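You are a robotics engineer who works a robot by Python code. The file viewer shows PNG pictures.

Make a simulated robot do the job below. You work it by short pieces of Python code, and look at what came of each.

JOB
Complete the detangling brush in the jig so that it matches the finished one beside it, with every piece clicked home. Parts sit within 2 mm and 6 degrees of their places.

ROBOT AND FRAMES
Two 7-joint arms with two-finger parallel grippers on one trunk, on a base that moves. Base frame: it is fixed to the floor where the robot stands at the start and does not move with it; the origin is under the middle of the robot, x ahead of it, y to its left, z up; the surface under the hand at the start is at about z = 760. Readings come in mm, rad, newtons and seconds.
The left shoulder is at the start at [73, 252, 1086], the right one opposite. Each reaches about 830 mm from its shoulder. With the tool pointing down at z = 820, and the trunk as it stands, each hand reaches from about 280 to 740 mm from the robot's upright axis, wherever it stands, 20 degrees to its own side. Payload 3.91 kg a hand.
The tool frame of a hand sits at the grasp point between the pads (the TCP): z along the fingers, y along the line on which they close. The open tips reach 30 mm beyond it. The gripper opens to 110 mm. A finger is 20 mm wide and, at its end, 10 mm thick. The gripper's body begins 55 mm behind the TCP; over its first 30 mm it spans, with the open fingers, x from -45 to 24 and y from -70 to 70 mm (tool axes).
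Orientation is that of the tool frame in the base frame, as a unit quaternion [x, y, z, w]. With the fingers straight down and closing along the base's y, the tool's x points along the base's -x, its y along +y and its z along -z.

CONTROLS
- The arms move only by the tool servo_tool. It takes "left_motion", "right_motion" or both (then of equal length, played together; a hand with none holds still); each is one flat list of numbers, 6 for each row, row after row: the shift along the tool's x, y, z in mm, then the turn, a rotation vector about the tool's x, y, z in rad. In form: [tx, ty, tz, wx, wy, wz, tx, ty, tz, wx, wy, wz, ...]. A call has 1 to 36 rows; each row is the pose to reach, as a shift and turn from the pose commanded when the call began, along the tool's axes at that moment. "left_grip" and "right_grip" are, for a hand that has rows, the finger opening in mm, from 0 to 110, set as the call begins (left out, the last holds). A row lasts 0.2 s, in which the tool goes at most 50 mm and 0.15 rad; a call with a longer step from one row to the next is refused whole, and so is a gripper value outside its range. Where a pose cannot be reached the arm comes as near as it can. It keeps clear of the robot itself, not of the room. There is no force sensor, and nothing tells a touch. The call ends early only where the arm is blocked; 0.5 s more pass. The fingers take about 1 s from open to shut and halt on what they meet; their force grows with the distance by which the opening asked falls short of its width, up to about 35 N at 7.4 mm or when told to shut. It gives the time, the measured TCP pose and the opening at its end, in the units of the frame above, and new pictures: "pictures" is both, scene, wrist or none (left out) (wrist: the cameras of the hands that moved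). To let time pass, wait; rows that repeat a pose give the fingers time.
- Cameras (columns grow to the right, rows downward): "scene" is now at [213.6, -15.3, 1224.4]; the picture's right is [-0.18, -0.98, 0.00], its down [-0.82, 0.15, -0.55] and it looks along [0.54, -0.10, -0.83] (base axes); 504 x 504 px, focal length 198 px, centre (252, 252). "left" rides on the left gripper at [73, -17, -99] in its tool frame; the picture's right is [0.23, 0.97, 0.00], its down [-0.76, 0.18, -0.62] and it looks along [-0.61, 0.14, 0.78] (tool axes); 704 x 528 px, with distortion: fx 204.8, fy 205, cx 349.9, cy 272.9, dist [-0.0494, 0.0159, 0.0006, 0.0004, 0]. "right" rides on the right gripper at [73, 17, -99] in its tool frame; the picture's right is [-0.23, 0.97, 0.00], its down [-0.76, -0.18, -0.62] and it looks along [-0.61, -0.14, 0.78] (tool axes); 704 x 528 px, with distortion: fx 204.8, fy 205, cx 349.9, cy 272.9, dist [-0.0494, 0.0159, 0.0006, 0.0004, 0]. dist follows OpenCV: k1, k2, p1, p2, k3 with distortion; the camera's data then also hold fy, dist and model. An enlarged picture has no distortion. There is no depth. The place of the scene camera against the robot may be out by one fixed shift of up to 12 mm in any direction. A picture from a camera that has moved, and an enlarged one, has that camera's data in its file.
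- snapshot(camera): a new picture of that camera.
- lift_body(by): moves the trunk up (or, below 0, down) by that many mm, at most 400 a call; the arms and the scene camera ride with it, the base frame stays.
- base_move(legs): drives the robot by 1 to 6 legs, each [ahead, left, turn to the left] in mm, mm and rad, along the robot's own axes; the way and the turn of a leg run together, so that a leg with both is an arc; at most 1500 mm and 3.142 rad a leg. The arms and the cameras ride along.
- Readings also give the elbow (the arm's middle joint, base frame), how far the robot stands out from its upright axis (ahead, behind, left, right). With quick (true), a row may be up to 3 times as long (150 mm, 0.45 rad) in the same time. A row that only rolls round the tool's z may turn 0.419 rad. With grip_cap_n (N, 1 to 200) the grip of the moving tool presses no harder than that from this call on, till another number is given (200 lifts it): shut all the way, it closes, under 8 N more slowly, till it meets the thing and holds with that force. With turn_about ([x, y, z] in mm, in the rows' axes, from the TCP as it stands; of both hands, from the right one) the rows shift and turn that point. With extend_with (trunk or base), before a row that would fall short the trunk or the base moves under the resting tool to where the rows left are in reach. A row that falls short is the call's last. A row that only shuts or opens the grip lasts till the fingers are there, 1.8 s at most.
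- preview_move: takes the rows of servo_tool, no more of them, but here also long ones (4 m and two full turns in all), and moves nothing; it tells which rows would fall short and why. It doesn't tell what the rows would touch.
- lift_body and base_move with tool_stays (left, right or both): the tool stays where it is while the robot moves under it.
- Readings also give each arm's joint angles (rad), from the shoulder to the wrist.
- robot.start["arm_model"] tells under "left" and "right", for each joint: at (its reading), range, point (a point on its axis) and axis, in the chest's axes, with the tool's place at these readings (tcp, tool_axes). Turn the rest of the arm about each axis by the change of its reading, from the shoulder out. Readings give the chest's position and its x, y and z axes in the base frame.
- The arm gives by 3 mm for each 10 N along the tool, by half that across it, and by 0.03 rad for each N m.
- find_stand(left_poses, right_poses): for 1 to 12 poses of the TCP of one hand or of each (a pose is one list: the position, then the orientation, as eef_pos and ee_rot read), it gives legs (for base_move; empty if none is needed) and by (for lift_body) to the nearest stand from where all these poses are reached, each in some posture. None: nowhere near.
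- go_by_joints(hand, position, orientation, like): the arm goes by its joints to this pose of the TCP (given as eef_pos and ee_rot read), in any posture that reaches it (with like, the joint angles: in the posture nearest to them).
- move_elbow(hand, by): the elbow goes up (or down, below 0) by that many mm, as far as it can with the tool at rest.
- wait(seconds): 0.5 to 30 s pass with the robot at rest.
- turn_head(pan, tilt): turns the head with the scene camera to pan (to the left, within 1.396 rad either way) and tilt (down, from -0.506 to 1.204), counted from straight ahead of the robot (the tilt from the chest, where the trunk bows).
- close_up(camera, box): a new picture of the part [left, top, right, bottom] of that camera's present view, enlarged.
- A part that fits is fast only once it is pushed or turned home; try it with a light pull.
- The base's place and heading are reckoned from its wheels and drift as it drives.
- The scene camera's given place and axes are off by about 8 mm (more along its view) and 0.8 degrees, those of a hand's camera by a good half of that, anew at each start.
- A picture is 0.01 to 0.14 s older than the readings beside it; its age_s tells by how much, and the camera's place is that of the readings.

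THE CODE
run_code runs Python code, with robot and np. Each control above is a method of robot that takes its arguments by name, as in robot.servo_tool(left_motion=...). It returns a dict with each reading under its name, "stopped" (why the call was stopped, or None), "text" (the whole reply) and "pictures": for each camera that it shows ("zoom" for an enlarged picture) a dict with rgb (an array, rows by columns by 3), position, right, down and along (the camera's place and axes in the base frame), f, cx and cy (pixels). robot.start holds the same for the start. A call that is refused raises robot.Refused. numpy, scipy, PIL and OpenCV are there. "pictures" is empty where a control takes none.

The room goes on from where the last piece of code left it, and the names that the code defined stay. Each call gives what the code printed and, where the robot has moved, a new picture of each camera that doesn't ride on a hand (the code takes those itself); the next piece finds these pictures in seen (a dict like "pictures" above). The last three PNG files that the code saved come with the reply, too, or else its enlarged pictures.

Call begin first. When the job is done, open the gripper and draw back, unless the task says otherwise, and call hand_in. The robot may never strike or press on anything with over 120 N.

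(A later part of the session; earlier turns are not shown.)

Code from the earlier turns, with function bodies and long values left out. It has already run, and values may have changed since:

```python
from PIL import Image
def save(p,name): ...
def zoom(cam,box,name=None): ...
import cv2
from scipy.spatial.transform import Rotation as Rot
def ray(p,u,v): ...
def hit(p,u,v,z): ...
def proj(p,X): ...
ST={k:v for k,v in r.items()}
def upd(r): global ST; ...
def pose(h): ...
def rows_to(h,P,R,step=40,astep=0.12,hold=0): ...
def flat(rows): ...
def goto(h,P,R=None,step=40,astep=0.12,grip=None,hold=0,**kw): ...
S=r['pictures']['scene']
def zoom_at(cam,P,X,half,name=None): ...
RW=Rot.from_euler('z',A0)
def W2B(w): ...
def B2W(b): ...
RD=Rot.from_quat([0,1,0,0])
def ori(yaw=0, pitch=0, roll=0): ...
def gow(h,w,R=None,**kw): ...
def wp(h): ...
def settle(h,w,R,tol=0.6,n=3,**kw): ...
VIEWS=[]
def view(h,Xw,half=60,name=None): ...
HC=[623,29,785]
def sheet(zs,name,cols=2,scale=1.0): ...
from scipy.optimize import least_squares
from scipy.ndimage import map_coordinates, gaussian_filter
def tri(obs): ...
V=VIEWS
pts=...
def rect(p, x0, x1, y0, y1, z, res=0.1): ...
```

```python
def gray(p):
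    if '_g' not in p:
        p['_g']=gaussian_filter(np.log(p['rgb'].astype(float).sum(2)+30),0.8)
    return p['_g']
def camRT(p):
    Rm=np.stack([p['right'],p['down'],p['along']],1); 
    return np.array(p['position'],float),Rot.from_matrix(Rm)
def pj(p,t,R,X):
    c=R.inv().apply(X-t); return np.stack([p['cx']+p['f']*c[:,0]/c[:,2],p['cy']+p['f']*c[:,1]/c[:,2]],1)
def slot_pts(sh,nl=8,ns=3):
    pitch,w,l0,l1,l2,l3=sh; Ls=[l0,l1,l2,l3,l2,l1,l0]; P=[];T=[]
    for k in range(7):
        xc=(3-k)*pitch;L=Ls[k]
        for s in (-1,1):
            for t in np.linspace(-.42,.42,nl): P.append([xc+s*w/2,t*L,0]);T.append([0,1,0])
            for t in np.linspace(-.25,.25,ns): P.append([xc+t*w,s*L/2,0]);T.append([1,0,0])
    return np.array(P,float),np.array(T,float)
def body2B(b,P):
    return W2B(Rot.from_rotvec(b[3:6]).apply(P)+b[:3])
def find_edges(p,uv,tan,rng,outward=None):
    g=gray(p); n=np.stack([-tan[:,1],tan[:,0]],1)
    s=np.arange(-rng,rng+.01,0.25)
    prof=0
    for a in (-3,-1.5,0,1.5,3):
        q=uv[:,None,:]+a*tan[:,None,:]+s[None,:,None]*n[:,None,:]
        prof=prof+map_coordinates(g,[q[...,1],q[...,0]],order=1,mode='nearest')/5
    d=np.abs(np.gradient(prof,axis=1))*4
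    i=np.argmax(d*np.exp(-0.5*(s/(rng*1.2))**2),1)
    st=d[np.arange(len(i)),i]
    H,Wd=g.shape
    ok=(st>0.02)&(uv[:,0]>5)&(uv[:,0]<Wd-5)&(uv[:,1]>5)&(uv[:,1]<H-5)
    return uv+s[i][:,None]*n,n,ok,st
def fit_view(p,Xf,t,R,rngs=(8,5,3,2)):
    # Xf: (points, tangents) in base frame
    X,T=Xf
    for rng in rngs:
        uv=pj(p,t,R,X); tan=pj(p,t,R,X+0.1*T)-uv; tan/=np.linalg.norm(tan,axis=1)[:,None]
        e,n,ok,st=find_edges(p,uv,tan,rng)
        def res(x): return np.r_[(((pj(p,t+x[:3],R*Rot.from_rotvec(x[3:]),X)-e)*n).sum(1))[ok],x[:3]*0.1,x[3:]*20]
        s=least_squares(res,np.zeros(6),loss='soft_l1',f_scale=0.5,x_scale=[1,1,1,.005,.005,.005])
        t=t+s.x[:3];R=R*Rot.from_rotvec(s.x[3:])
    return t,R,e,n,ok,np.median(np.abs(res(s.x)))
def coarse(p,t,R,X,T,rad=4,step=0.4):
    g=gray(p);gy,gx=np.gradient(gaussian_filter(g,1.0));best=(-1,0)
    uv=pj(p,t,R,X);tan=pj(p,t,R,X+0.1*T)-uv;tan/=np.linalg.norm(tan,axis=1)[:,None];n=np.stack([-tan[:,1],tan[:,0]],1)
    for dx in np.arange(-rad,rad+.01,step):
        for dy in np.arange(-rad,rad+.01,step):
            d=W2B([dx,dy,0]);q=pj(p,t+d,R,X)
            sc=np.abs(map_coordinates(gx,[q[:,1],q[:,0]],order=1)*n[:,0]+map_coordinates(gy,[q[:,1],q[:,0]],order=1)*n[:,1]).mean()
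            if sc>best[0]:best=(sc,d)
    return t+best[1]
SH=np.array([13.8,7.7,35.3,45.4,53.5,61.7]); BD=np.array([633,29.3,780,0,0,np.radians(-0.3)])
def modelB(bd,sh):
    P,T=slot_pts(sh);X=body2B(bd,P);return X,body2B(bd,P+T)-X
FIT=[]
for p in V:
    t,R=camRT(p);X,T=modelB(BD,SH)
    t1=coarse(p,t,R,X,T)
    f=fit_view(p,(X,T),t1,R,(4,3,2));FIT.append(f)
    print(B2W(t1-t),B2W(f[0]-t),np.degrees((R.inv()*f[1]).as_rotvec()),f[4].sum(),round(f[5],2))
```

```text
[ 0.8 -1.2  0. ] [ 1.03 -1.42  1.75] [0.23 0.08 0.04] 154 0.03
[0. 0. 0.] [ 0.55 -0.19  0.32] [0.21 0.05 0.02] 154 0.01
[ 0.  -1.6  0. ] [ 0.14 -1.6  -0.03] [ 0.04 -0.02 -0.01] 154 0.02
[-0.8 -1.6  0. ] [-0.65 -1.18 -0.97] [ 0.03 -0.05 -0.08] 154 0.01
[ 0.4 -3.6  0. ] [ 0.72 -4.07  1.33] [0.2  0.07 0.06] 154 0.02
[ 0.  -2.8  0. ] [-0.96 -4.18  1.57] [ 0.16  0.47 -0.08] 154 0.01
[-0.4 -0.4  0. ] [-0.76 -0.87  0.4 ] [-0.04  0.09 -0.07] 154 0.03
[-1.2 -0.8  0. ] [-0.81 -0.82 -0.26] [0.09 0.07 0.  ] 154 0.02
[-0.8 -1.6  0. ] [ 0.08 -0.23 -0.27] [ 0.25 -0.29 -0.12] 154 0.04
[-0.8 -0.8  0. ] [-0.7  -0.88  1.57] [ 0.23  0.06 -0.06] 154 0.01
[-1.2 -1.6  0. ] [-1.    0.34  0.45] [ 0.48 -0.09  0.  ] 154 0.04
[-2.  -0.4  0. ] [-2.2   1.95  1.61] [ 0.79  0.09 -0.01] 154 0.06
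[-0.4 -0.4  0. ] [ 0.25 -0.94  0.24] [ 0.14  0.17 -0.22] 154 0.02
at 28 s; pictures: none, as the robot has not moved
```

```python
def find_edges(p,uv,tan,rng,thr=0.02):
    g=gray(p); n=np.stack([-tan[:,1],tan[:,0]],1)
    s=np.arange(-rng,rng+.01,0.25)
    prof=0
    for a in (-3,-1.5,0,1.5,3):
        q=uv[:,None,:]+a*tan[:,None,:]+s[None,:,None]*n[:,None,:]
        prof=prof+map_coordinates(g,[q[...,1],q[...,0]],order=1,mode='nearest')/5
    d=gaussian_filter(np.abs(np.gradient(prof,axis=1))*4,(0,1.5))
    i=np.clip(np.argmax(d*np.exp(-0.5*(s/(rng*2))**2),1),1,len(s)-2);j=np.arange(len(i))
    a,b,c=d[j,i-1],d[j,i],d[j,i+1]
    off=np.clip(0.5*(a-c)/np.minimum(a-2*b+c,-1e-9),-1,1)*0.25
    H,Wd=g.shape
    ok=(b>thr)&(uv[:,0]>5)&(uv[:,0]<Wd-5)&(uv[:,1]>5)&(uv[:,1]<H-5)
    return uv+(s[i]+off)[:,None]*n,n,ok,b
FIT=[fit_view(p,modelB(BD,SH),f[0],f[1],(3,2.5)) for p,f in zip(V,FIT)]
print([round(f[5],2) for f in FIT])
# nominal mount from the data
Rn=Rot.concatenate([p['tcp'][1].inv()*camRT(p)[1] for p in V]).mean(); tn=np.array([73,-17,-99.])
print(Rn.as_matrix().T)
print(np.array([np.r_[p['tcp'][1].inv().apply(p['position']-p['tcp'][0]),1000*(Rn.inv()*p['tcp'][1].inv()*camRT(p)[1]).as_rotvec()] for p in V]))
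def toolpose(p,mode):
    if mode=='tcp': return p['tcp']
    t,R=camRT(p);Rt=R*Rn.inv();return t-Rt.apply(tn),Rt
def BA(V,FIT,mode,sp=0.4,sr=0.002):
    def unpack(x): return x[:6],x[6:12],x[12:18],x[18:].reshape(-1,6)
    def res(x):
        bd,sh,m,nz=unpack(x);X,T=modelB(bd,sh);out=[m[:3]/4,m[3:]/0.01]
        for p,f,z in zip(V,FIT,nz):
            tp,Rt=toolpose(p,mode);tp=tp+z[:3];Rt=Rt*Rot.from_rotvec(z[3:])
            t=tp+Rt.apply(tn+m[:3]);R=Rt*Rn*Rot.from_rotvec(m[3:])
            r_=((pj(p,t,R,X)-f[2])*f[3]).sum(1)[f[4]]/0.5
            out+=[np.sign(r_)*np.sqrt(2*(np.sqrt(1+r_**2)-1)),z[:3]/sp,z[3:]/sr]
        return np.concatenate(out)
    x0=np.r_[BD,SH,np.zeros(6),np.zeros(6*len(V))]
    s=least_squares(res,x0,x_scale='jac')
    sd=np.sqrt(np.diag(np.linalg.inv(s.jac.T@s.jac)))
    return unpack(s.x),unpack(sd),s.cost
for mode in('cam','tcp'):
    (bd,sh,m,nz),sd,c=BA(V,FIT,mode)
    print(mode,c,'\nbody',bd[:3],np.degrees(bd[3:]),sd[0][:3],'\nshape',sh,'\nmount',m[:3],np.degrees(m[3:]),sd[2][:3],np.degrees(sd[2][3:]))
    print(np.c_[nz[:,:3],nz[:,3:]*1000])
```

```text
[np.float64(0.05), np.float64(0.06), np.float64(0.06), np.float64(0.06), np.float64(0.06), np.float64(0.07), np.float64(0.07), np.float64(0.06), np.float64(0.1), np.float64(0.05), np.float64(0.09), np.float64(0.09), np.float64(0.07)]
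[[ 0.23  0.97 -0.  ]
 [-0.76  0.18 -0.62]
 [-0.61  0.14  0.78]]
[[  74.07  -15.33  -98.55    1.57    0.63    0.13]
 [  73.78  -17.16  -98.8     0.87    1.23    0.45]
 [  74.13  -17.34  -98.19   -2.19    0.03    0.86]
 [  72.38  -15.83 -100.05    2.22   -1.37    0.06]
 [  74.08  -15.74  -99.08    2.     -1.68   -1.89]
 [  73.61  -16.44  -96.96   -0.9    -0.22    1.15]
 [  72.9   -17.39 -100.33   -1.85   -0.66    1.5 ]
 [  71.96  -17.09  -98.4     0.19    0.75   -0.43]
 [  72.36  -16.23  -98.97   -0.29    0.29    0.01]
 [  71.91  -16.86  -97.85    0.38    0.7     0.57]
 [  71.91  -16.41  -99.64   -2.67   -0.06   -0.92]
 [  74.58  -17.34  -98.82   -0.69   -0.41   -0.4 ]
 [  73.34  -17.43  -98.9     1.37    0.76   -1.08]]
cam 152.99484004382714 
body [634.37  31.38 781.47] [ 0.15  0.2  -0.07] [0.24 0.23 0.91] 
shape [13.59  7.58 34.71 44.75 52.77 60.83] 
mount [-3.57  0.2   0.61] [ 0.33  0.34 -0.1 ] [0.61 0.43 0.99] [0.09 0.15 0.18]
[[ 0.79 -0.54  0.71  0.06 -0.44  1.09]
 [ 0.55  0.9  -0.1  -1.64  0.46  0.64]
 [-0.07 -0.13 -0.52  0.47 -0.33  1.04]
 [-0.28 -0.63 -1.01  0.5  -0.6   0.67]
 [-0.36 -1.49  0.65  1.8  -0.84  1.55]
 [-0.09  0.01  0.93 -0.11 -0.03 -4.33]
 [-0.12  0.77  0.12 -1.23 -0.85  0.67]
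 [-0.39  0.62 -0.43 -0.9  -0.09 -0.68]
 [-0.31 -0.1  -0.16  1.55  0.63 -0.33]
 [-0.37  0.54  0.22 -1.01  0.92  0.83]
 [-0.07 -0.55 -0.6   0.3   0.91  1.85]
 [ 0.33  0.12  0.2   0.81  0.97  0.21]
 [ 0.38  0.49 -0.01 -0.69 -0.38 -3.42]]
tcp 156.53998320675362 
body [633.98  31.17 781.61] [0.02 0.11 0.15] [0.24 0.23 0.91] 
shape [13.6   7.58 34.75 44.79 52.82 60.89] 
mount [-2.89  0.43  0.54] [ 0.3   0.39 -0.35] [0.61 0.43 0.99] [0.09 0.15 0.18]
[[ 0.13  0.86  0.42 -1.95  1.85  0.4 ]
 [-0.31  0.87 -0.18 -1.45  1.45  0.37]
 [-0.77 -0.29 -0.84  1.12 -0.35  1.59]
 [ 0.01 -0.01 -0.08  0.4  -0.65  1.29]
 [-0.83 -0.61  0.76  2.12  0.33  0.84]
 [-0.11  0.04 -0.6  -0.46 -0.05 -3.05]
 [-0.27 -0.36  1.3  -0.5  -2.73  1.83]
 [ 0.38 -0.22 -0.69  0.04 -1.37 -0.65]
 [ 0.37 -0.1  -0.42  1.11 -0.37 -0.21]
 [ 0.84 -0.05 -0.18 -1.76  0.88  0.34]
 [ 0.79  0.74  0.35 -0.31 -2.07  1.13]
 [ 0.07 -0.82  0.22  1.04  3.05  0.24]
 [-0.3  -0.06 -0.07  0.61  0.31 -4.48]]
at 28 s; pictures: none, as the robot has not moved
```

```python
def toolpose(p,mode='avg'):
    if mode=='tcp': return p['tcp']
    t,R=camRT(p);Rt=R*Rn.inv();tp=t-Rt.apply(tn)
    if mode=='cam': return tp,Rt
    Ra=Rot.concatenate([Rt,p['tcp'][1]]).mean()
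    return (t-Ra.apply(tn)+p['tcp'][0])/2,Ra
(bd,sh,m,nz),sd,c=BA(V,FIT,'avg',0.4,0.0013)
print(c,bd[:3],np.degrees(bd[3:]),sh,m[:3],np.degrees(m[3:]));print(nz.std(0)*[1,1,1,1e3,1e3,1e3])
BD,SH,MT=bd.copy(),sh.copy(),m.copy()
TC=tn+MT[:3]; RC=Rn*Rot.from_rotvec(MT[3:])
def setcam(p,t,R):
    q=dict(p);M=R.as_matrix();q['position']=t;q['right'],q['down'],q['along']=M[:,0],M[:,1],M[:,2];return q
def cal(p):
    tp,Rt=toolpose(p);return setcam(p,tp+Rt.apply(TC),Rt*RC)
def bright(im,g=1.6): return np.clip(im.astype(float)*g,0,255).astype(np.uint8)
TV=[]
for w,o,c in [([560,150,860],(0,0,0),[545,152,778]),([620,150,860],(0,0,0),[625,152,778]),([600,140,860],(70,0,0),[600,152,778])]:
    gow('left',w,ori(*o)); print(wp('left'))
    TV.append(view('left',c,70))
    if len(TV)==1: TV.append(view('left',[490,152,778],70))
sheet([bright(z['rgb'],1.4) for z in TV],'sheet.png')
```

```text
145.15063269274958 [634.14  31.26 781.76] [0.07 0.12 0.03] [13.58  7.57 34.68 44.7  52.71 60.76] [-3.25  0.39  0.7 ] [ 0.3   0.35 -0.23]
[0.31 0.48 0.44 0.59 0.59 1.49]
(array([560.08, 149.31, 861.7 ]), array([ 0.25, -0.07,  0.27]))
(array([619.14, 150.7 , 859.8 ]), array([0.11, 0.02, 0.27]))
(array([600.46, 140.7 , 859.4 ]), array([-0.01,  0.26, 69.77]))
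at 33 s; pictures: scene, sheet.png
```

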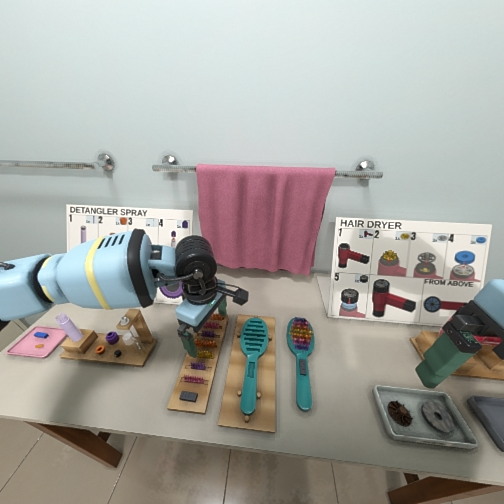

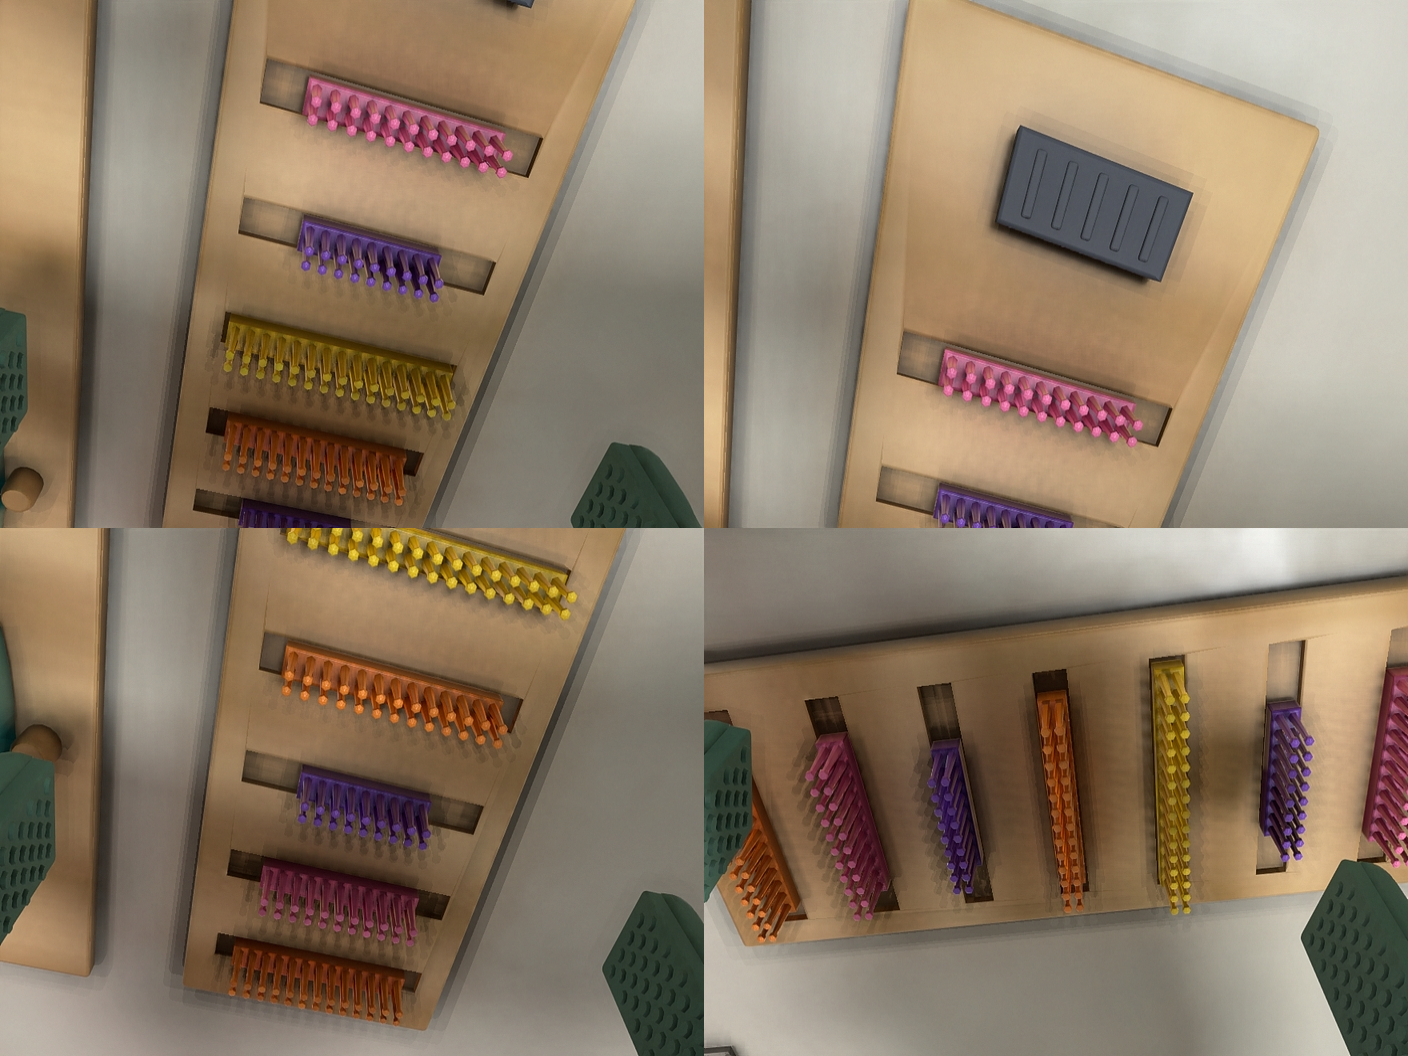

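```python
gow('left',[560,150,860],ori(0,0,0))
gow('left',[545,160,845],ori(0,-32,0)); print(wp('left'),ST['left_joint angles'])
a1=view('left',[542,153,780],42); a1b=view('left',[490,153,775],42)
gow('left',[545,160,860],ori(0,0,0))
gow('left',[590,160,850],ori(0,0,0))
a2=view('left',[542,153,780],48); a2b=view('left',[490,153,775],48)
sheet([bright(z['rgb'],1.3) for z in (a1,a1b,a2,a2b)],'sheet.png')
```

```text
(array([545.92, 161.44, 843.6 ]), array([ -0.25, -32.03,   0.03])) [2.03, 0.789, -1.752, 2.318, -2.344, 1.445, -1.511]
at 41 s; pictures: scene, sheet.png
```

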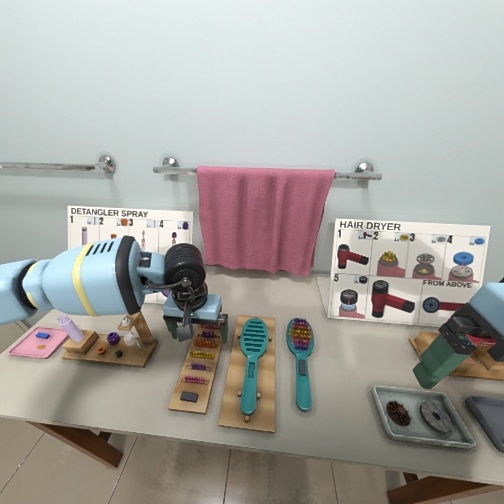

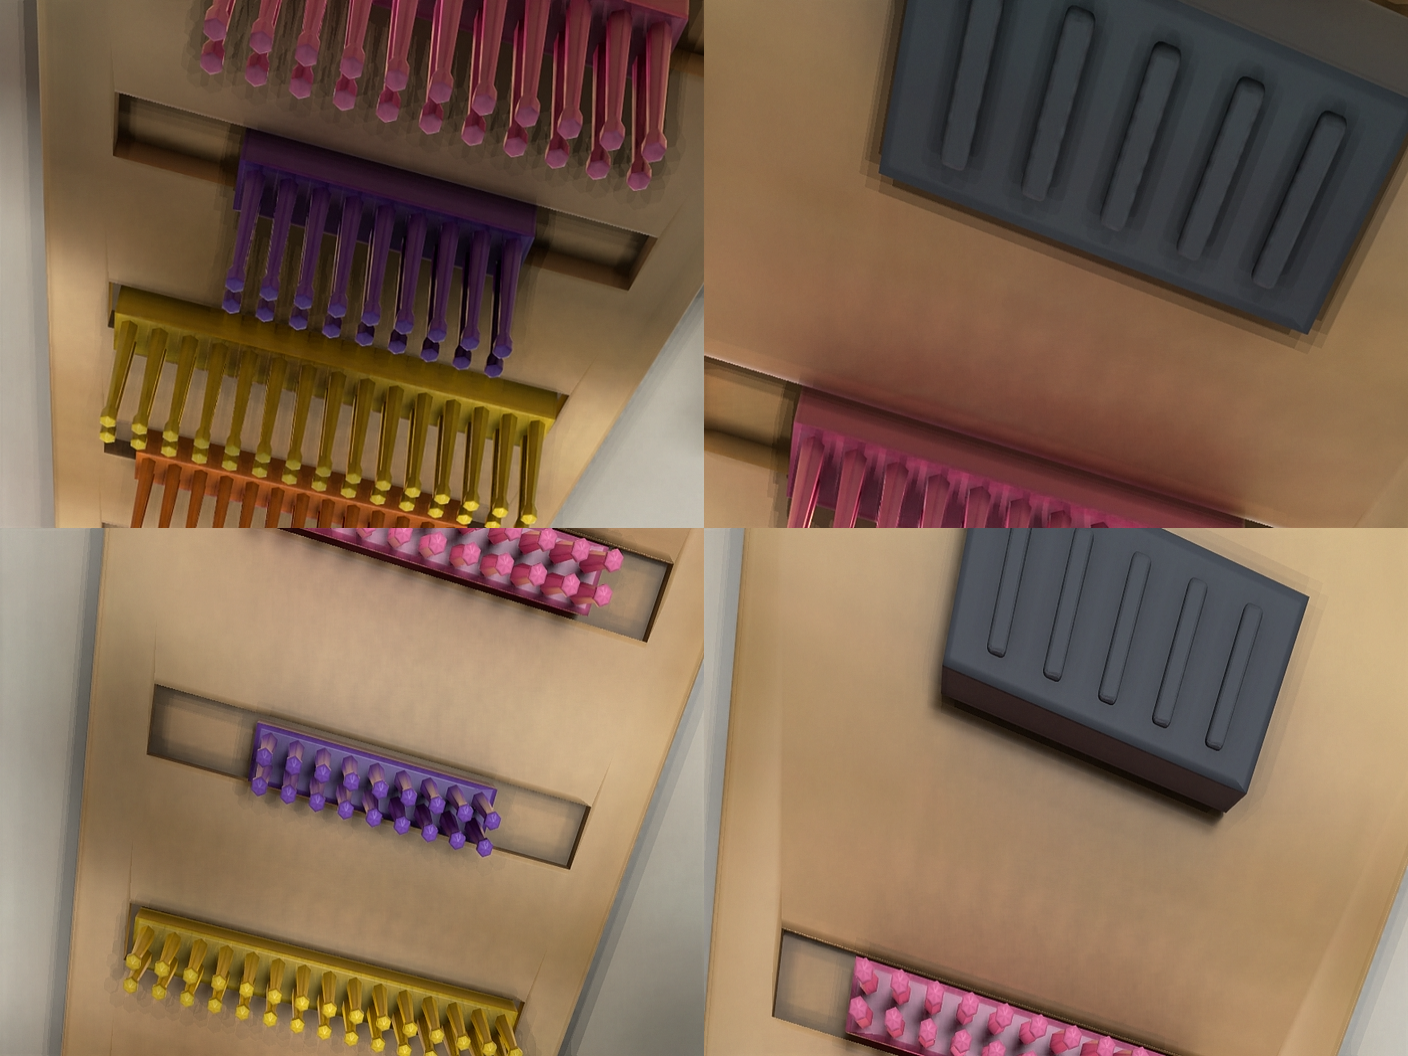

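```python
k_=525/528
c1,c2,c1b,c2b=cal(a1),cal(a2),cal(a1b),cal(a2b)
def T2(n,pa,a,pb,b):
    X,e=tri([(pa,a[0],a[1]*k_),(pb,b[0],b[1]*k_)]);print(n,B2W(X),np.round(e,1));return B2W(X)
for n,a,b in [('ball nl',(235,282),(265,228)),('ball nr',(503,349),(493,292)),('ball fl',(231,302),(259,258)),('ball fr',(493,368),(485,320)),
  ('bar nl',(240,162),(258,195)),('bar nr',(533,236),(496,262)),('rim nl',(116,91),(155,156)),('rim nr',(657,236),(591,277)),('rim fl',(113,155),(148,225)),('rim fr',(630,290),(571,341)),('floor fr',(627,258),(566,337)),
  ('yball nl',(107,421),(134,433)),('ybar nl',(115,314),(136,386)),('ybar nr',(557,423),(517,481))]:
    T2(n,c1,a,c2,b)
for n,a,b in [('pad fl',(880-704,173),(943-704,665-528)),('pad fr',(1309-704,334),(1247-704,796-528))]:
    T2(n,c1b,a,c2b,b)
gow('left',[600,-60,865],ori(0,0,0))
gow('left',[585,-85,860],ori(0,-30,0)); 
f1=view('left',[597,-85,785],42); f1b=view('left',[545,-85,780],42)
gow('left',[600,-85,870],ori(0,0,0))
gow('left',[640,-85,860],ori(0,0,0))
f2=view('left',[597,-85,785],48); f2b=view('left',[545,-85,780],48)
sheet([bright(z['rgb'],1.3) for z in (f1,f1b,f2,f2b)],'sheet.png')
```

```text
ball nl [541.04 141.57 790.32] [1.4 1.2]
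ball nr [541.07 171.8  790.13] [2.3 2. ]
ball fl [544.45 141.46 789.96] [1.4 1.2]
ball fr [544.42 171.78 790.  ] [1.6 1.4]
bar nl [539.31 139.6  775.53] [1.2 1. ]
bar nr [539.29 173.6  774.88] [1.8 1.4]
rim nl [538.68 124.99 770.95] [1.2 0.9]
rim nr [538.24 188.19 771.08] [1.5 1.2]
rim fl [546.8  125.05 771.33] [0.2 0.1]
rim fr [546.76 188.52 771.06] [2.  1.6]
floor fr [547.21 188.49 765.69] [1.4 1.1]
yball nl [569.02 128.57 790.8 ] [0.2 0.2]
ybar nl [566.78 126.64 776.11] [1.  0.9]
ybar nr [566.52 186.58 776.28] [4.  3.5]
pad fl [487.87 139.25 781.84] [2.9 2.1]
pad fr [489.03 173.62 781.68] [3.5 2.5]
at 46 s; pictures: scene, sheet.png
```

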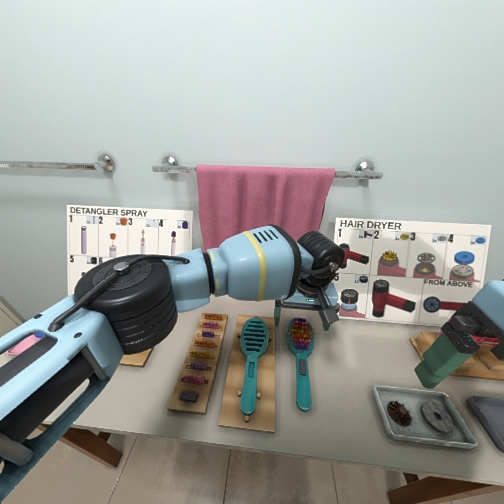

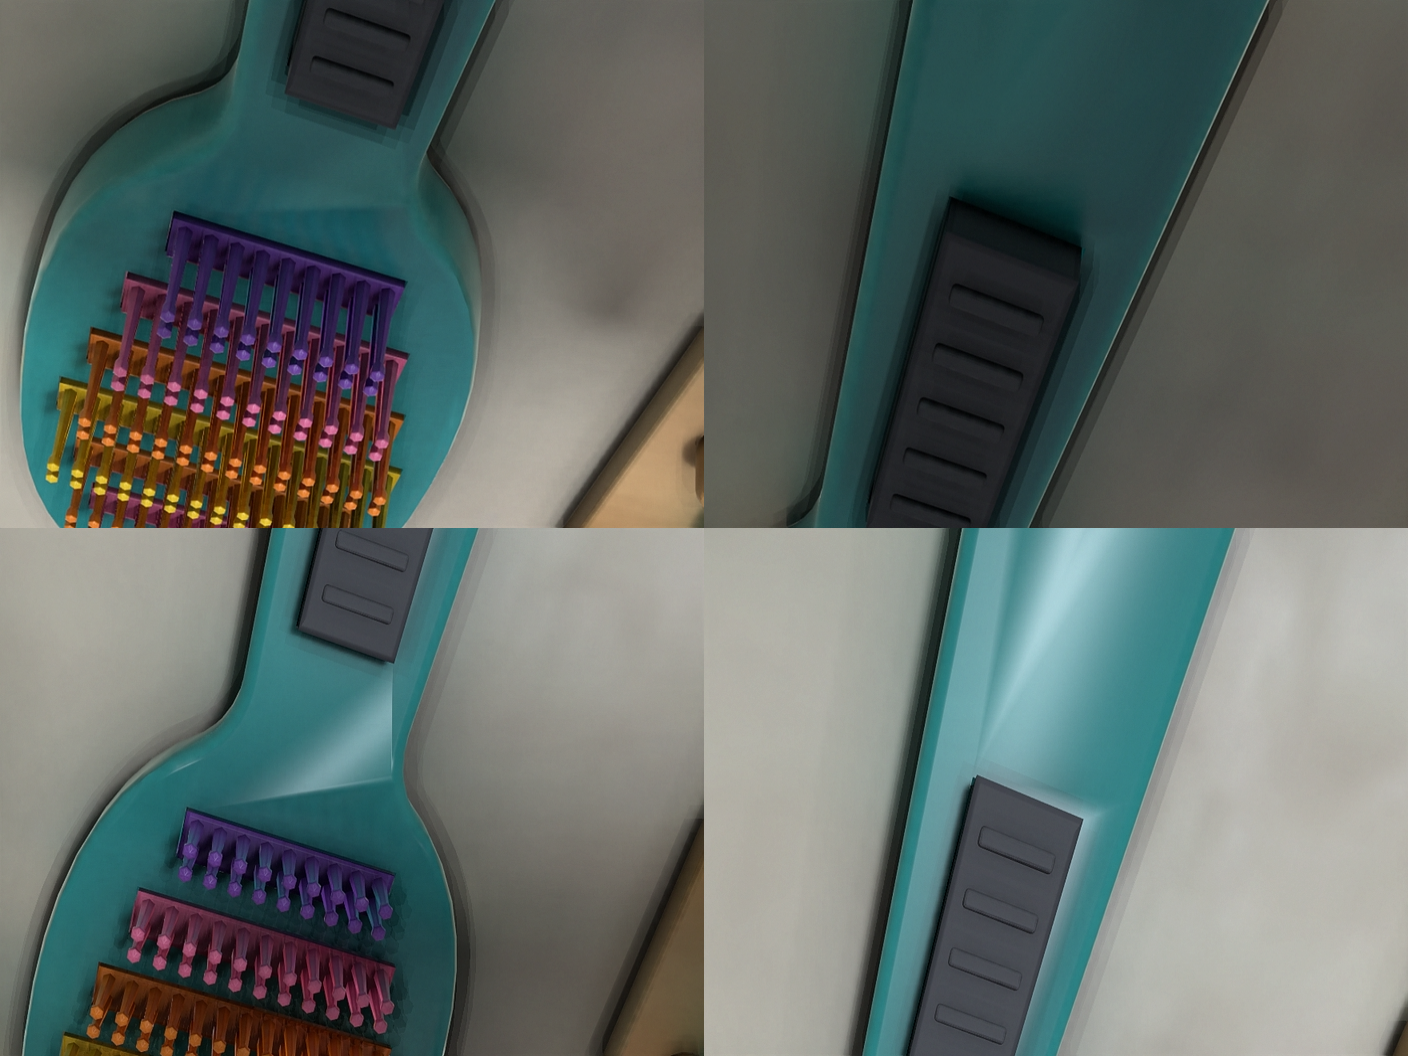

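```python
d1,d2,d1b,d2b=cal(f1),cal(f2),cal(f1b),cal(f2b)
for n,a,b in [('ball nl',(167,318),(191,850-528)),('ball nr',(374,376),(386,911-528)),('bar top nl',(173,219),(186,812-528)),('bar base nl',(174,211),(187,808-528)),('bar top nr',(404,289),(394,877-528)),('bar base nr',(406,280),(395,873-528))]:
    T2(n,d1,a,d2,b)
for n,a,b in [('pad top nl',(944-704,234),(977-704,775-528)),('pad top nr',(1080-704,284),(1083-704,819-528)),('pad base nl',(951-704,197),(973-704,778-528))]:
    T2(n,d1b,a,d2b,b)
gow('left',[600,90,880],ori(0,0,0))
def toolview(h,Xt,half,name=None):
    # zoom on a point given in the tool frame; camera data also returned in the tool frame
    r=upd(robot.snapshot(camera=h)); P=r['pictures'][h]
    Pt=setcam(P,TC,RC); u,v=proj(Pt,np.array(Xt,float))[0]
    z=zoom(h,[u-half*4/3,v-half,u+half*4/3,v+half],name)
    z['tcp']=pose(h); z['hand']=h; z['gap']=ST[h+'_finger_gap']
    return z
def intool(z): return setcam(z,TC,RC)
def grip(h,g,n=1,**kw):
    return upd(robot.servo_tool(**{h+'_motion':[0.0]*(6*n),h+'_grip':float(g)},**kw))
FV=[]
for g in (70,36,10,0):
    grip('left',g); FV.append(toolview('left',[0,0,20],48)); print(ST['left_finger_gap'])
sheet([bright(z['rgb'],1.5) for z in FV],'sheet.png')
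```

```text
ball nl [ 610.27 -106.48  791.6 ] [6.2 5.9]
ball nr [611.97 -76.88 791.3 ] [6.1 5.8]
bar top nl [ 608.95 -108.53  775.56] [5.4 4.9]
bar base nl [ 608.59 -108.56  774.46] [5.7 5.2]
bar top nr [610.58 -74.57 775.79] [4.5 4.1]
bar base nr [610.29 -74.43 774.35] [4.9 4.4]
pad top nl [548.5  -95.39 779.48] [7.9 6.5]
pad top nr [549.2  -81.24 779.25] [5.1 4.1]
pad base nl [548.18 -95.48 773.94] [6.4 5.1]
70.1
36.1
10.1
0.0
at 50 s; pictures: scene, sheet.png
```

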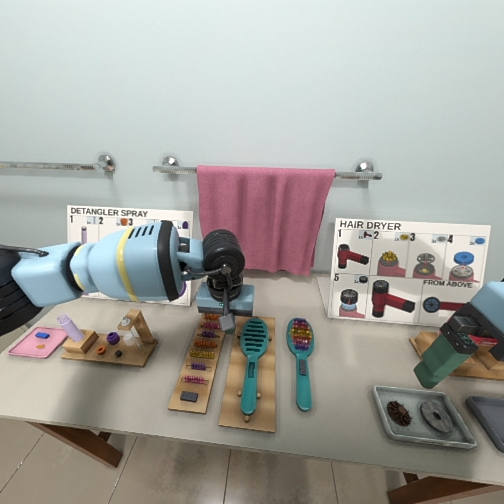

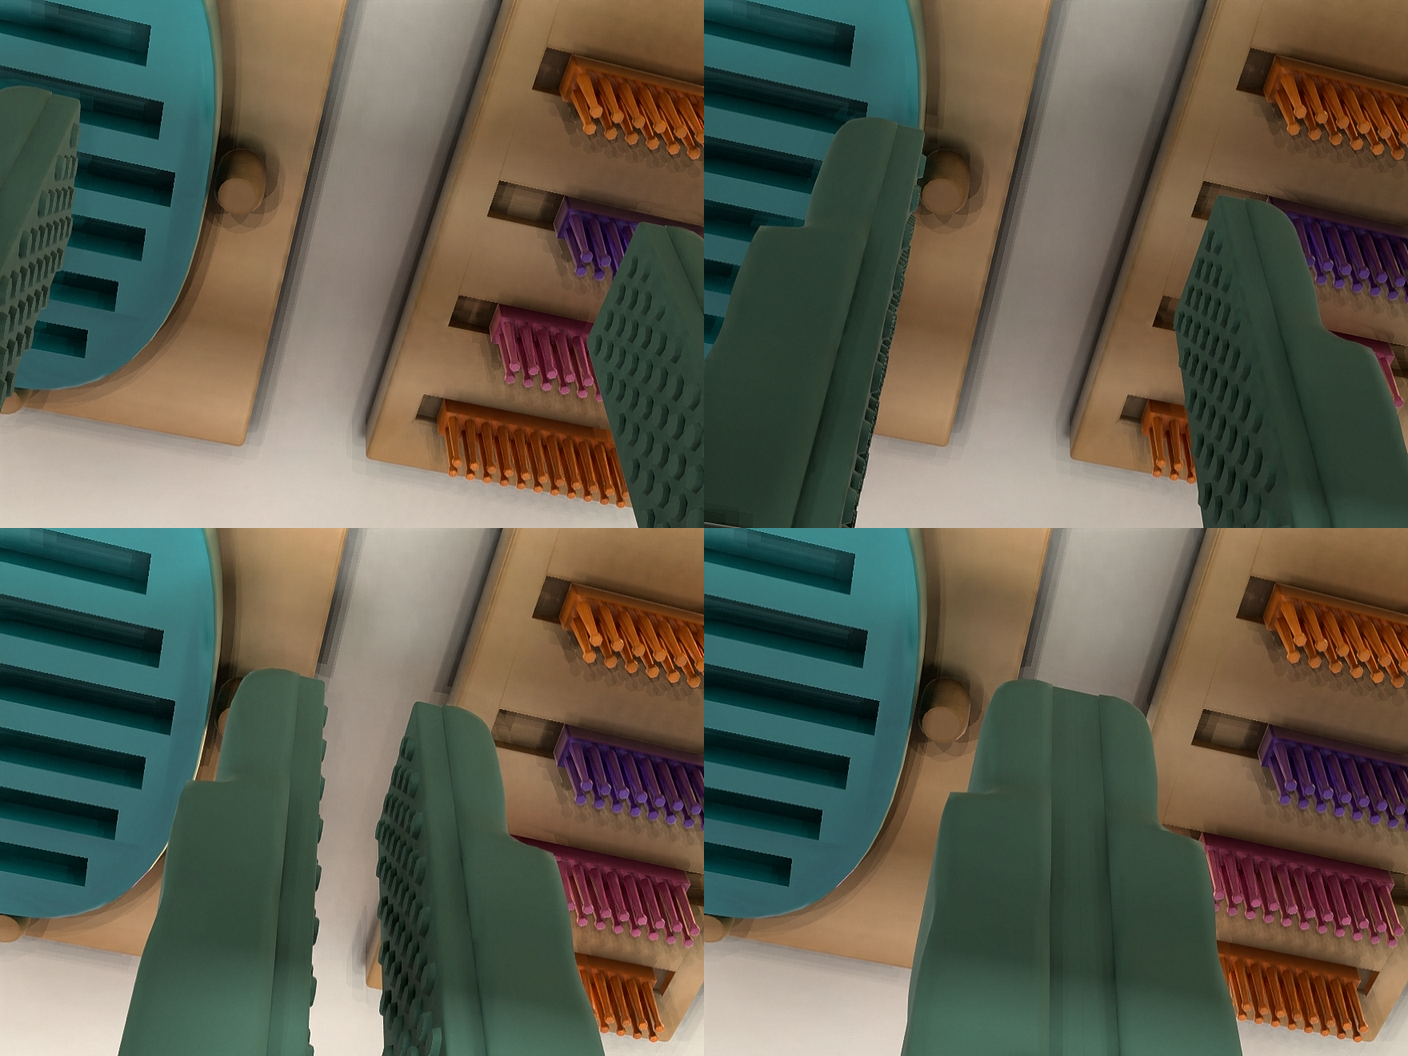

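```python
def fin(obs,sgn):
    o=[]
    for i,u,v in obs:
        p=setcam(FV[i],TC-np.array([0,sgn*FV[i]['gap']/2,0]),RC);o.append((p,u,v*k_))
    return tri(o)
print(fin([(0,638,223),(1,512,197),(2,415,173)],1))
print(fin([(0,590,345),(1,470,317)],1))
print(fin([(0,80,99),(1,220,130),(2,324,153)],-1))
X,e=tri([(setcam(FV[0],TC-np.array([0,35.05,0]),RC),638,223*k_),(setcam(FV[0],TC+np.array([0,35.05,0]),RC),80,99*k_)]);print(X,e)
X,e=tri([(setcam(FV[1],TC-np.array([0,18.05,0]),RC),512,197*k_),(setcam(FV[1],TC+np.array([0,18.05,0]),RC),220,130*k_)]);print(X,e)
print(wp('right'),ST['right_joint angles'])
# right hand as side camera: preview
for w,o in [([600,-110,875],(90,-50,0)),([600,-110,875],(70,-50,0)),([560,-90,875],(50,-50,0))]:
    p0,R0=pose('right');R=ori(*o)
    row=np.r_[R0.inv().apply(W2B(w)-p0),(R0.inv()*R).as_rotvec()]
    print(robot.preview_move(right_motion=flat([row]))['text'])
```

```text
(array([ 9.46,  0.71, 28.98]), [0.4246618163748375, 1.5387200401968162, 1.137170919306155])
(array([-6.63, -0.52, 23.99]), [1.7868312168945808, 1.816750598641962])
(array([ 9.63, -0.87, 28.92]), [0.07949468790650202, 0.13479841983975432, 0.083971375931767])
[10.91 -0.45 26.13] [0.34994205556469343, 0.37777543543051406]
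[11.9  -0.8  23.79] [1.2095735357395916, 1.2590304220757347]
(array([ 443.62, -234.83, 1047.9 ]), array([ 0.  ,  0.  , -0.43])) [2.087, 0.899, -0.988, 2.251, -1.201, 2.009, -1.71]
right hand would fall short: row 1 (row 1: joint 7 at its end (1 is at the shoulder); short by 92.0 mm and 0.628 rad; another posture of the arm reaches the last pose; with extend_with the robot looks for a place from which the rows are in reach)
right hand would fall short: row 1 (row 1: joint 7 at its end (1 is at the shoulder); short by 41.0 mm and 0.227 rad; another posture of the arm reaches the last pose; with extend_with the robot looks for a place from which the rows are in reach)
every row is in reach
at 50 s; pictures: scene
```

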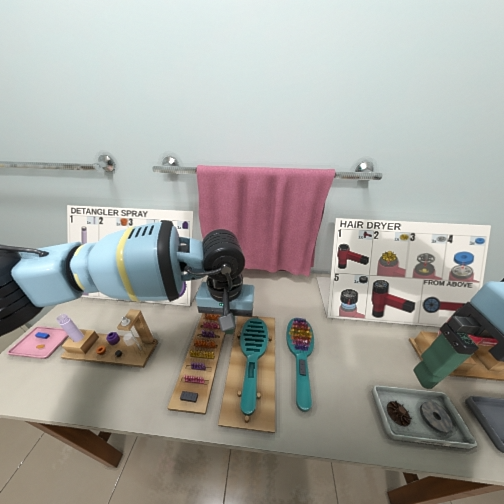

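```python
def relw(h,d,dr=(0,0,0),n=1,hold=0,R0=None,**kw):
    # relative move given in work axes (mm, deg)
    Rt=pose(h)[1] if R0 is None else R0
    dt=Rt.inv().apply(W2B(d)); w=Rt.inv().apply(W2B(np.radians(dr)))
    n=max(n,int(np.ceil(np.linalg.norm(d)/45)),int(np.ceil(np.linalg.norm(w)/0.13)))
    rows=[np.r_[dt,w]*(i+1)/n for i in range(n)]+[np.r_[dt,w]]*hold
    a={h+'_motion':flat(rows)}
    if 'grip' in kw: a[h+'_grip']=float(kw.pop('grip'))
    a.update(kw); return upd(robot.servo_tool(**a))
def loc(z,mask=None,rad=2.4):
    c=cal(z);t,R=camRT(c);X,T=modelB(BD,SH)
    if mask is not None: X,T=X[mask],T[mask]
    t1=coarse(z,t,R,X,T,rad=rad,step=0.3)
    f=fit_view(z,(X,T),t1,R,(4,3,2.5))
    Rt=f[1]*RC.inv();tp=f[0]-Rt.apply(TC)
    return tp,Rt,f
def wfmt(tp,Rt): return np.r_[B2W(tp),(RW.inv()*Rt*RD.inv()).as_euler('xyz',degrees=True)]
gow('left',[634,31,835],ori(),grip=90)
prev=None
for d in [(0,0,0),(0,0,0),(0.5,0,0),(0.5,0,0),(-0.5,0,0),(-0.5,0,0),(0,0.5,0),(0,-0.5,0),(0,0,-1),(0,0,-5),(0,0,6)]:
    relw('left',d); z=view('left',[630,31,781],75); tp,Rt,f=loc(z); w=wfmt(tp,Rt)
    print(d,'vis',w,'d',(w-prev)[:3] if prev is not None else '','read',wfmt(*toolpose(z))[:3],round(f[5],2)); prev=w
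save(z,'z1.png')
```

```text
(0, 0, 0) vis [632.69  31.64 836.56   0.11   0.23  -0.33] d  read [632.55  31.85 836.65] 0.05
(0, 0, 0) vis [632.62  31.7  836.51   0.09   0.22  -0.32] d [-0.06  0.06 -0.05] read [632.59  31.75 836.63] 0.05
(0.5, 0, 0) vis [633.48  32.03 835.96   0.05   0.2   -0.3 ] d [ 0.86  0.33 -0.56] read [633.95  31.4  835.32] 0.06
(0.5, 0, 0) vis [633.57  31.91 835.53   0.07   0.22  -0.32] d [ 0.08 -0.12 -0.43] read [633.96  31.4  835.27] 0.06
(-0.5, 0, 0) vis [633.55  31.89 835.49   0.06   0.21  -0.32] d [-0.02 -0.02 -0.03] read [633.93  31.34 835.27] 0.06
(-0.5, 0, 0) vis [633.54  31.84 836.2    0.09   0.23  -0.33] d [-0.01 -0.05  0.71] read [633.74  31.12 836.81] 0.05
(0, 0.5, 0) vis [633.51  31.8  836.56   0.08   0.22  -0.33] d [-0.03 -0.04  0.36] read [633.76  31.19 836.81] 0.06
(0, -0.5, 0) vis [633.55  31.83 836.58   0.08   0.22  -0.32] d [0.05 0.03 0.01] read [633.77  31.18 836.86] 0.07
(0, 0, -1) vis [633.59  31.91 835.85   0.06   0.2   -0.31] d [ 0.04  0.08 -0.72] read [633.19  32.97 835.31] 0.07
(0, 0, -5) vis [632.5   31.71 830.56   0.08   0.25  -0.32] d [-1.09 -0.19 -5.29] read [632.97  31.13 830.95] 0.06
(0, 0, 6) vis [632.55  31.86 836.32   0.11   0.21  -0.32] d [0.05 0.14 5.76] read [633.01  31.41 837.35] 0.06
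at 56 s; pictures: scene, z1.png
```

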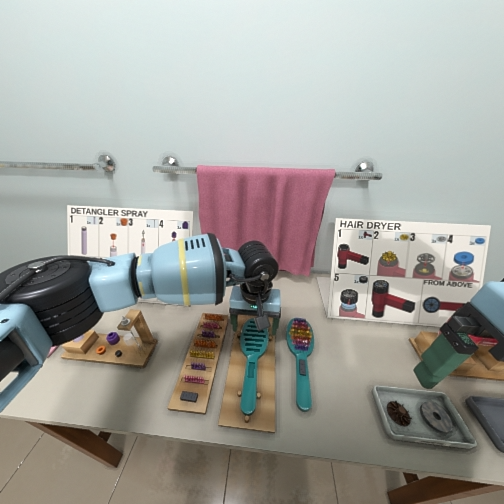

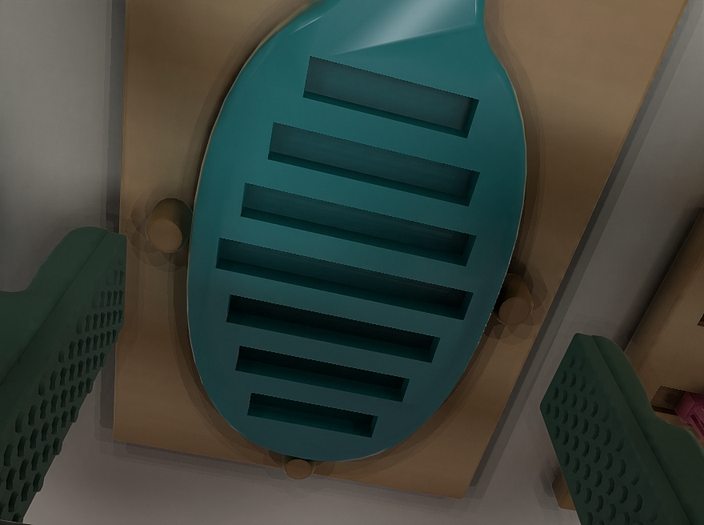

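```python
NB={34:9,44:11,52:13,60:15}
BW,BH,BZ,BR,BX=6.9,7.5,14.7,1.15,1.7
def balls(L):
    n=NB[L];y=(np.arange(n)+.5)*L/n-L/2
    return np.array([[sx*BX,yy,BZ] for sx in(-1,1) for yy in y])
def cgrad(p,s=1.0):
    k='_cg%g'%s
    if k not in p:
        im=np.log(p['rgb'].astype(float)+12)
        p[k]=(gaussian_filter(im,(s,s,0),order=(0,1,0)),gaussian_filter(im,(s,s,0),order=(1,0,0)))
    return p[k]
def samp(a,q):
    return cv2.remap(a.astype(np.float32),q[None,:,0].astype(np.float32),q[None,:,1].astype(np.float32),cv2.INTER_LINEAR)[0]
def ball_score(p,Xb,s=1.0):
    gx,gy=cgrad(p,s); uv=proj(p,Xb); dep=(Xb-p['position'])@p['along']; rr=BR*p['f']/dep
    a=np.linspace(0,2*np.pi,16,endpoint=False);n=np.stack([np.cos(a),np.sin(a)],1)
    q=(uv[:,None]+rr[:,None,None]*n[None]).reshape(-1,2);nn=np.tile(n,(len(uv),1))
    g=samp(gx,q)*nn[:,:1]+samp(gy,q)*nn[:,1:]
    return np.sqrt(np.linalg.norm(g,axis=1)).mean()
def box_edges(L,Wd,z0,z1):
    c=lambda sx,sy,z:np.array([sx*Wd/2,sy*L/2,z])
    E=[]
    for z in (z0,z1):
        E+=[(c(-1,-1,z),c(-1,1,z)),(c(1,-1,z),c(1,1,z)),(c(-1,-1,z),c(1,-1,z)),(c(-1,1,z),c(1,1,z))]
    E+=[(c(sx,sy,z0),c(sx,sy,z1)) for sx in(-1,1) for sy in(-1,1)]
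    return E
def draw(p,segs=(),circ=None,g=1.6,im=None,col=(0,255,0),sc=1):
    if im is None:
        im=bright(p['rgb'],g).copy()
        if sc!=1: im=cv2.resize(im,None,fx=sc,fy=sc,interpolation=cv2.INTER_CUBIC)
    f=lambda q:tuple(int(round(x)) for x in ((q+0.5)*sc-0.5)*16)
    for a,b in segs:
        q=proj(p,np.array([a,b])); cv2.line(im,f(q[0]),f(q[1]),col,1,cv2.LINE_AA,4)
    if circ is not None:
        uv=proj(p,circ);dep=(circ-p['position'])@p['along']
        for q,d in zip(uv,dep): cv2.circle(im,f(q),int(BR*p['f']/d*16*sc),col,1,cv2.LINE_AA,4)
    return im
from scipy.optimize import minimize
def find_strip(c,L,w0,rad=2.5):
    B=balls(L)
    def X(x): return W2B(Rot.from_euler('z',x[2],degrees=True).apply(B)+[x[0],x[1],w0[2]])
    best=max(((ball_score(c,X([w0[0]+dx,w0[1]+dy,0]),1.5),w0[0]+dx,w0[1]+dy) for dx in np.arange(-rad,rad+.01,.25) for dy in np.arange(-rad,rad+.01,.25)))
    s=minimize(lambda x:-ball_score(c,X(x)),[best[1],best[2],0],method='Nelder-Mead',options=dict(initial_simplex=np.array([best[1],best[2],0])+np.vstack([np.zeros(3),np.diag([.3,.3,.7])]),xatol=.01,fatol=1e-5))
    x=s.x;Rr=Rot.from_euler('z',x[2],degrees=True)
    segs=[(W2B(Rr.apply(a)+[x[0],x[1],w0[2]]),W2B(Rr.apply(b)+[x[0],x[1],w0[2]])) for a,b in box_edges(L,BW,0,0)[:4]]
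    return x,draw(c,segs,X(x))
gow('left',[542.7,156.6,850],ori(),grip=46)
settle('left',[542.7,156.6,828],ori(),tol=1.0,n=1)
z=view('left',[542.7,156.6,783],45);c=cal(z)
print(wfmt(*toolpose(z)))
x,im=find_strip(c,34,[542.7,156.6,775.4]);print(x)
Image.fromarray(im).save('z1.png')
```

```text
[542.52 155.93 829.03   0.19   0.16  -0.41]
[544.17 156.2   -0.23]
at 58 s; pictures: scene, z1.png
```

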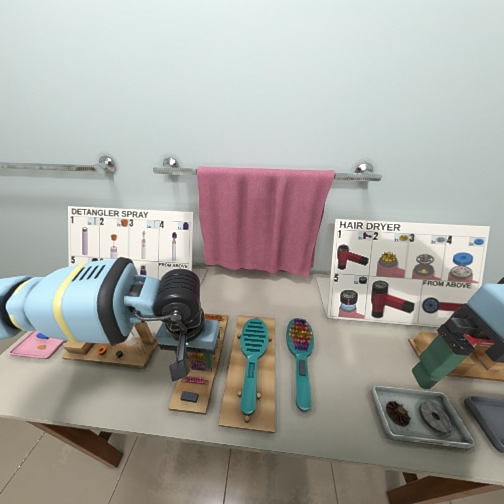

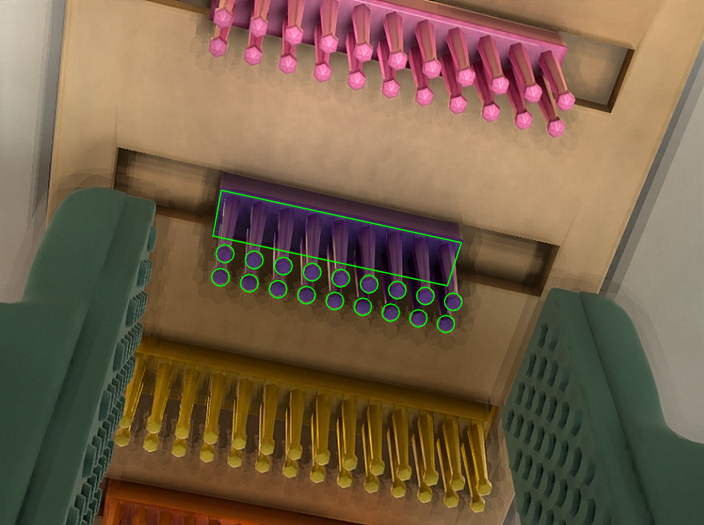

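```python
def cur(z): return wfmt(*toolpose(z))
w=cur(z)
relw('left',np.array([543.8,156.2,806])-w[:3],-w[3:]*0.7,n=3,grip=42)
z=view('left',[543.5,156.3,780],45);c=cal(z);w=cur(z);print(w)
x,im=find_strip(c,34,[543.5,156.3,775.4]);print(x)
relw('left',np.array([0,0,802.4-w[2]]),n=2)
z=view('left',[543.5,156.3,780],45);c=cal(z);w=cur(z);print(w)
x,im2=find_strip(c,34,[543.5,156.3,775.4]);print(x)
sheet([im,bright(z['rgb'])],'sheet.png')
```

```text
[543.97 156.35 806.76   0.    -0.02  -0.13]
[543.21 157.23  -0.28]
[543.77 155.64 801.7   -0.1   -0.02   0.03]
[542.78 156.68  -0.09]
at 59 s; pictures: scene, sheet.png
```

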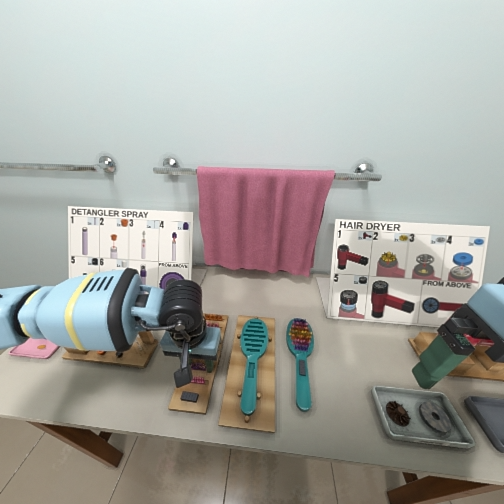

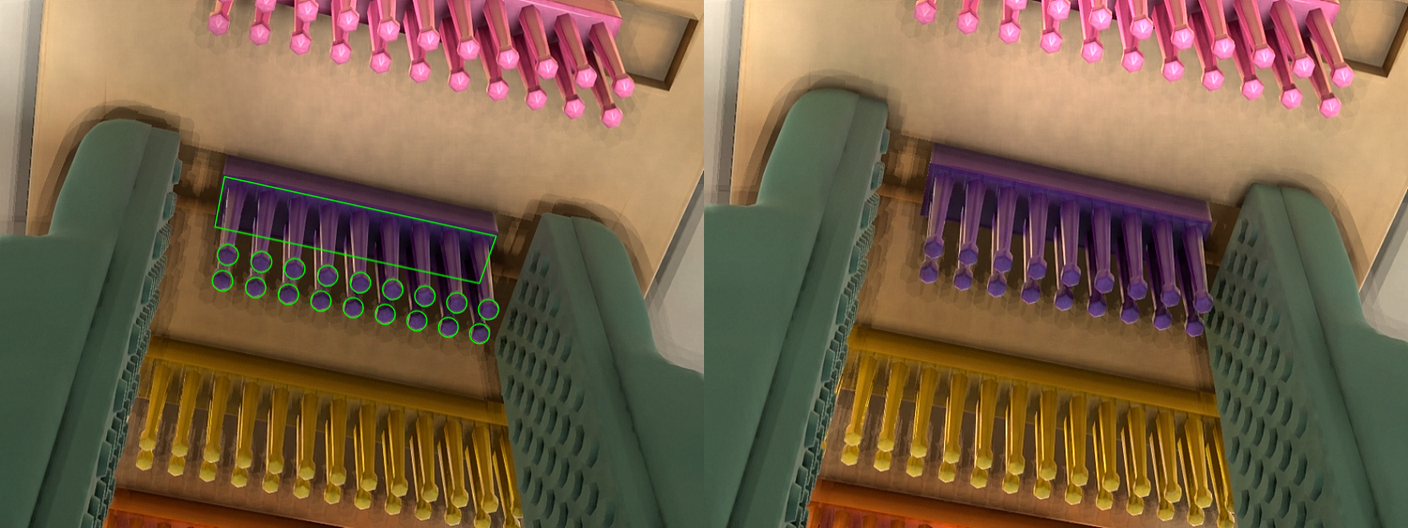

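```python
grip('left',0,grip_cap_n=15); print(ST['left_finger_gap'])
g1=toolview('left',[0,0,24],36)
relw('left',[0,0,8],n=3); relw('left',[0,0,32],n=3); print(ST['left_finger_gap'],wp('left'))
g2=toolview('left',[0,0,24],36)
sheet([bright(g1['rgb']),bright(g2['rgb'])],'sheet.png')
```

```text
33.4
33.3 (array([544.75, 157.03, 842.2 ]), array([ 0.  ,  0.  , -0.18]))
at 62 s; pictures: scene, sheet.png
```

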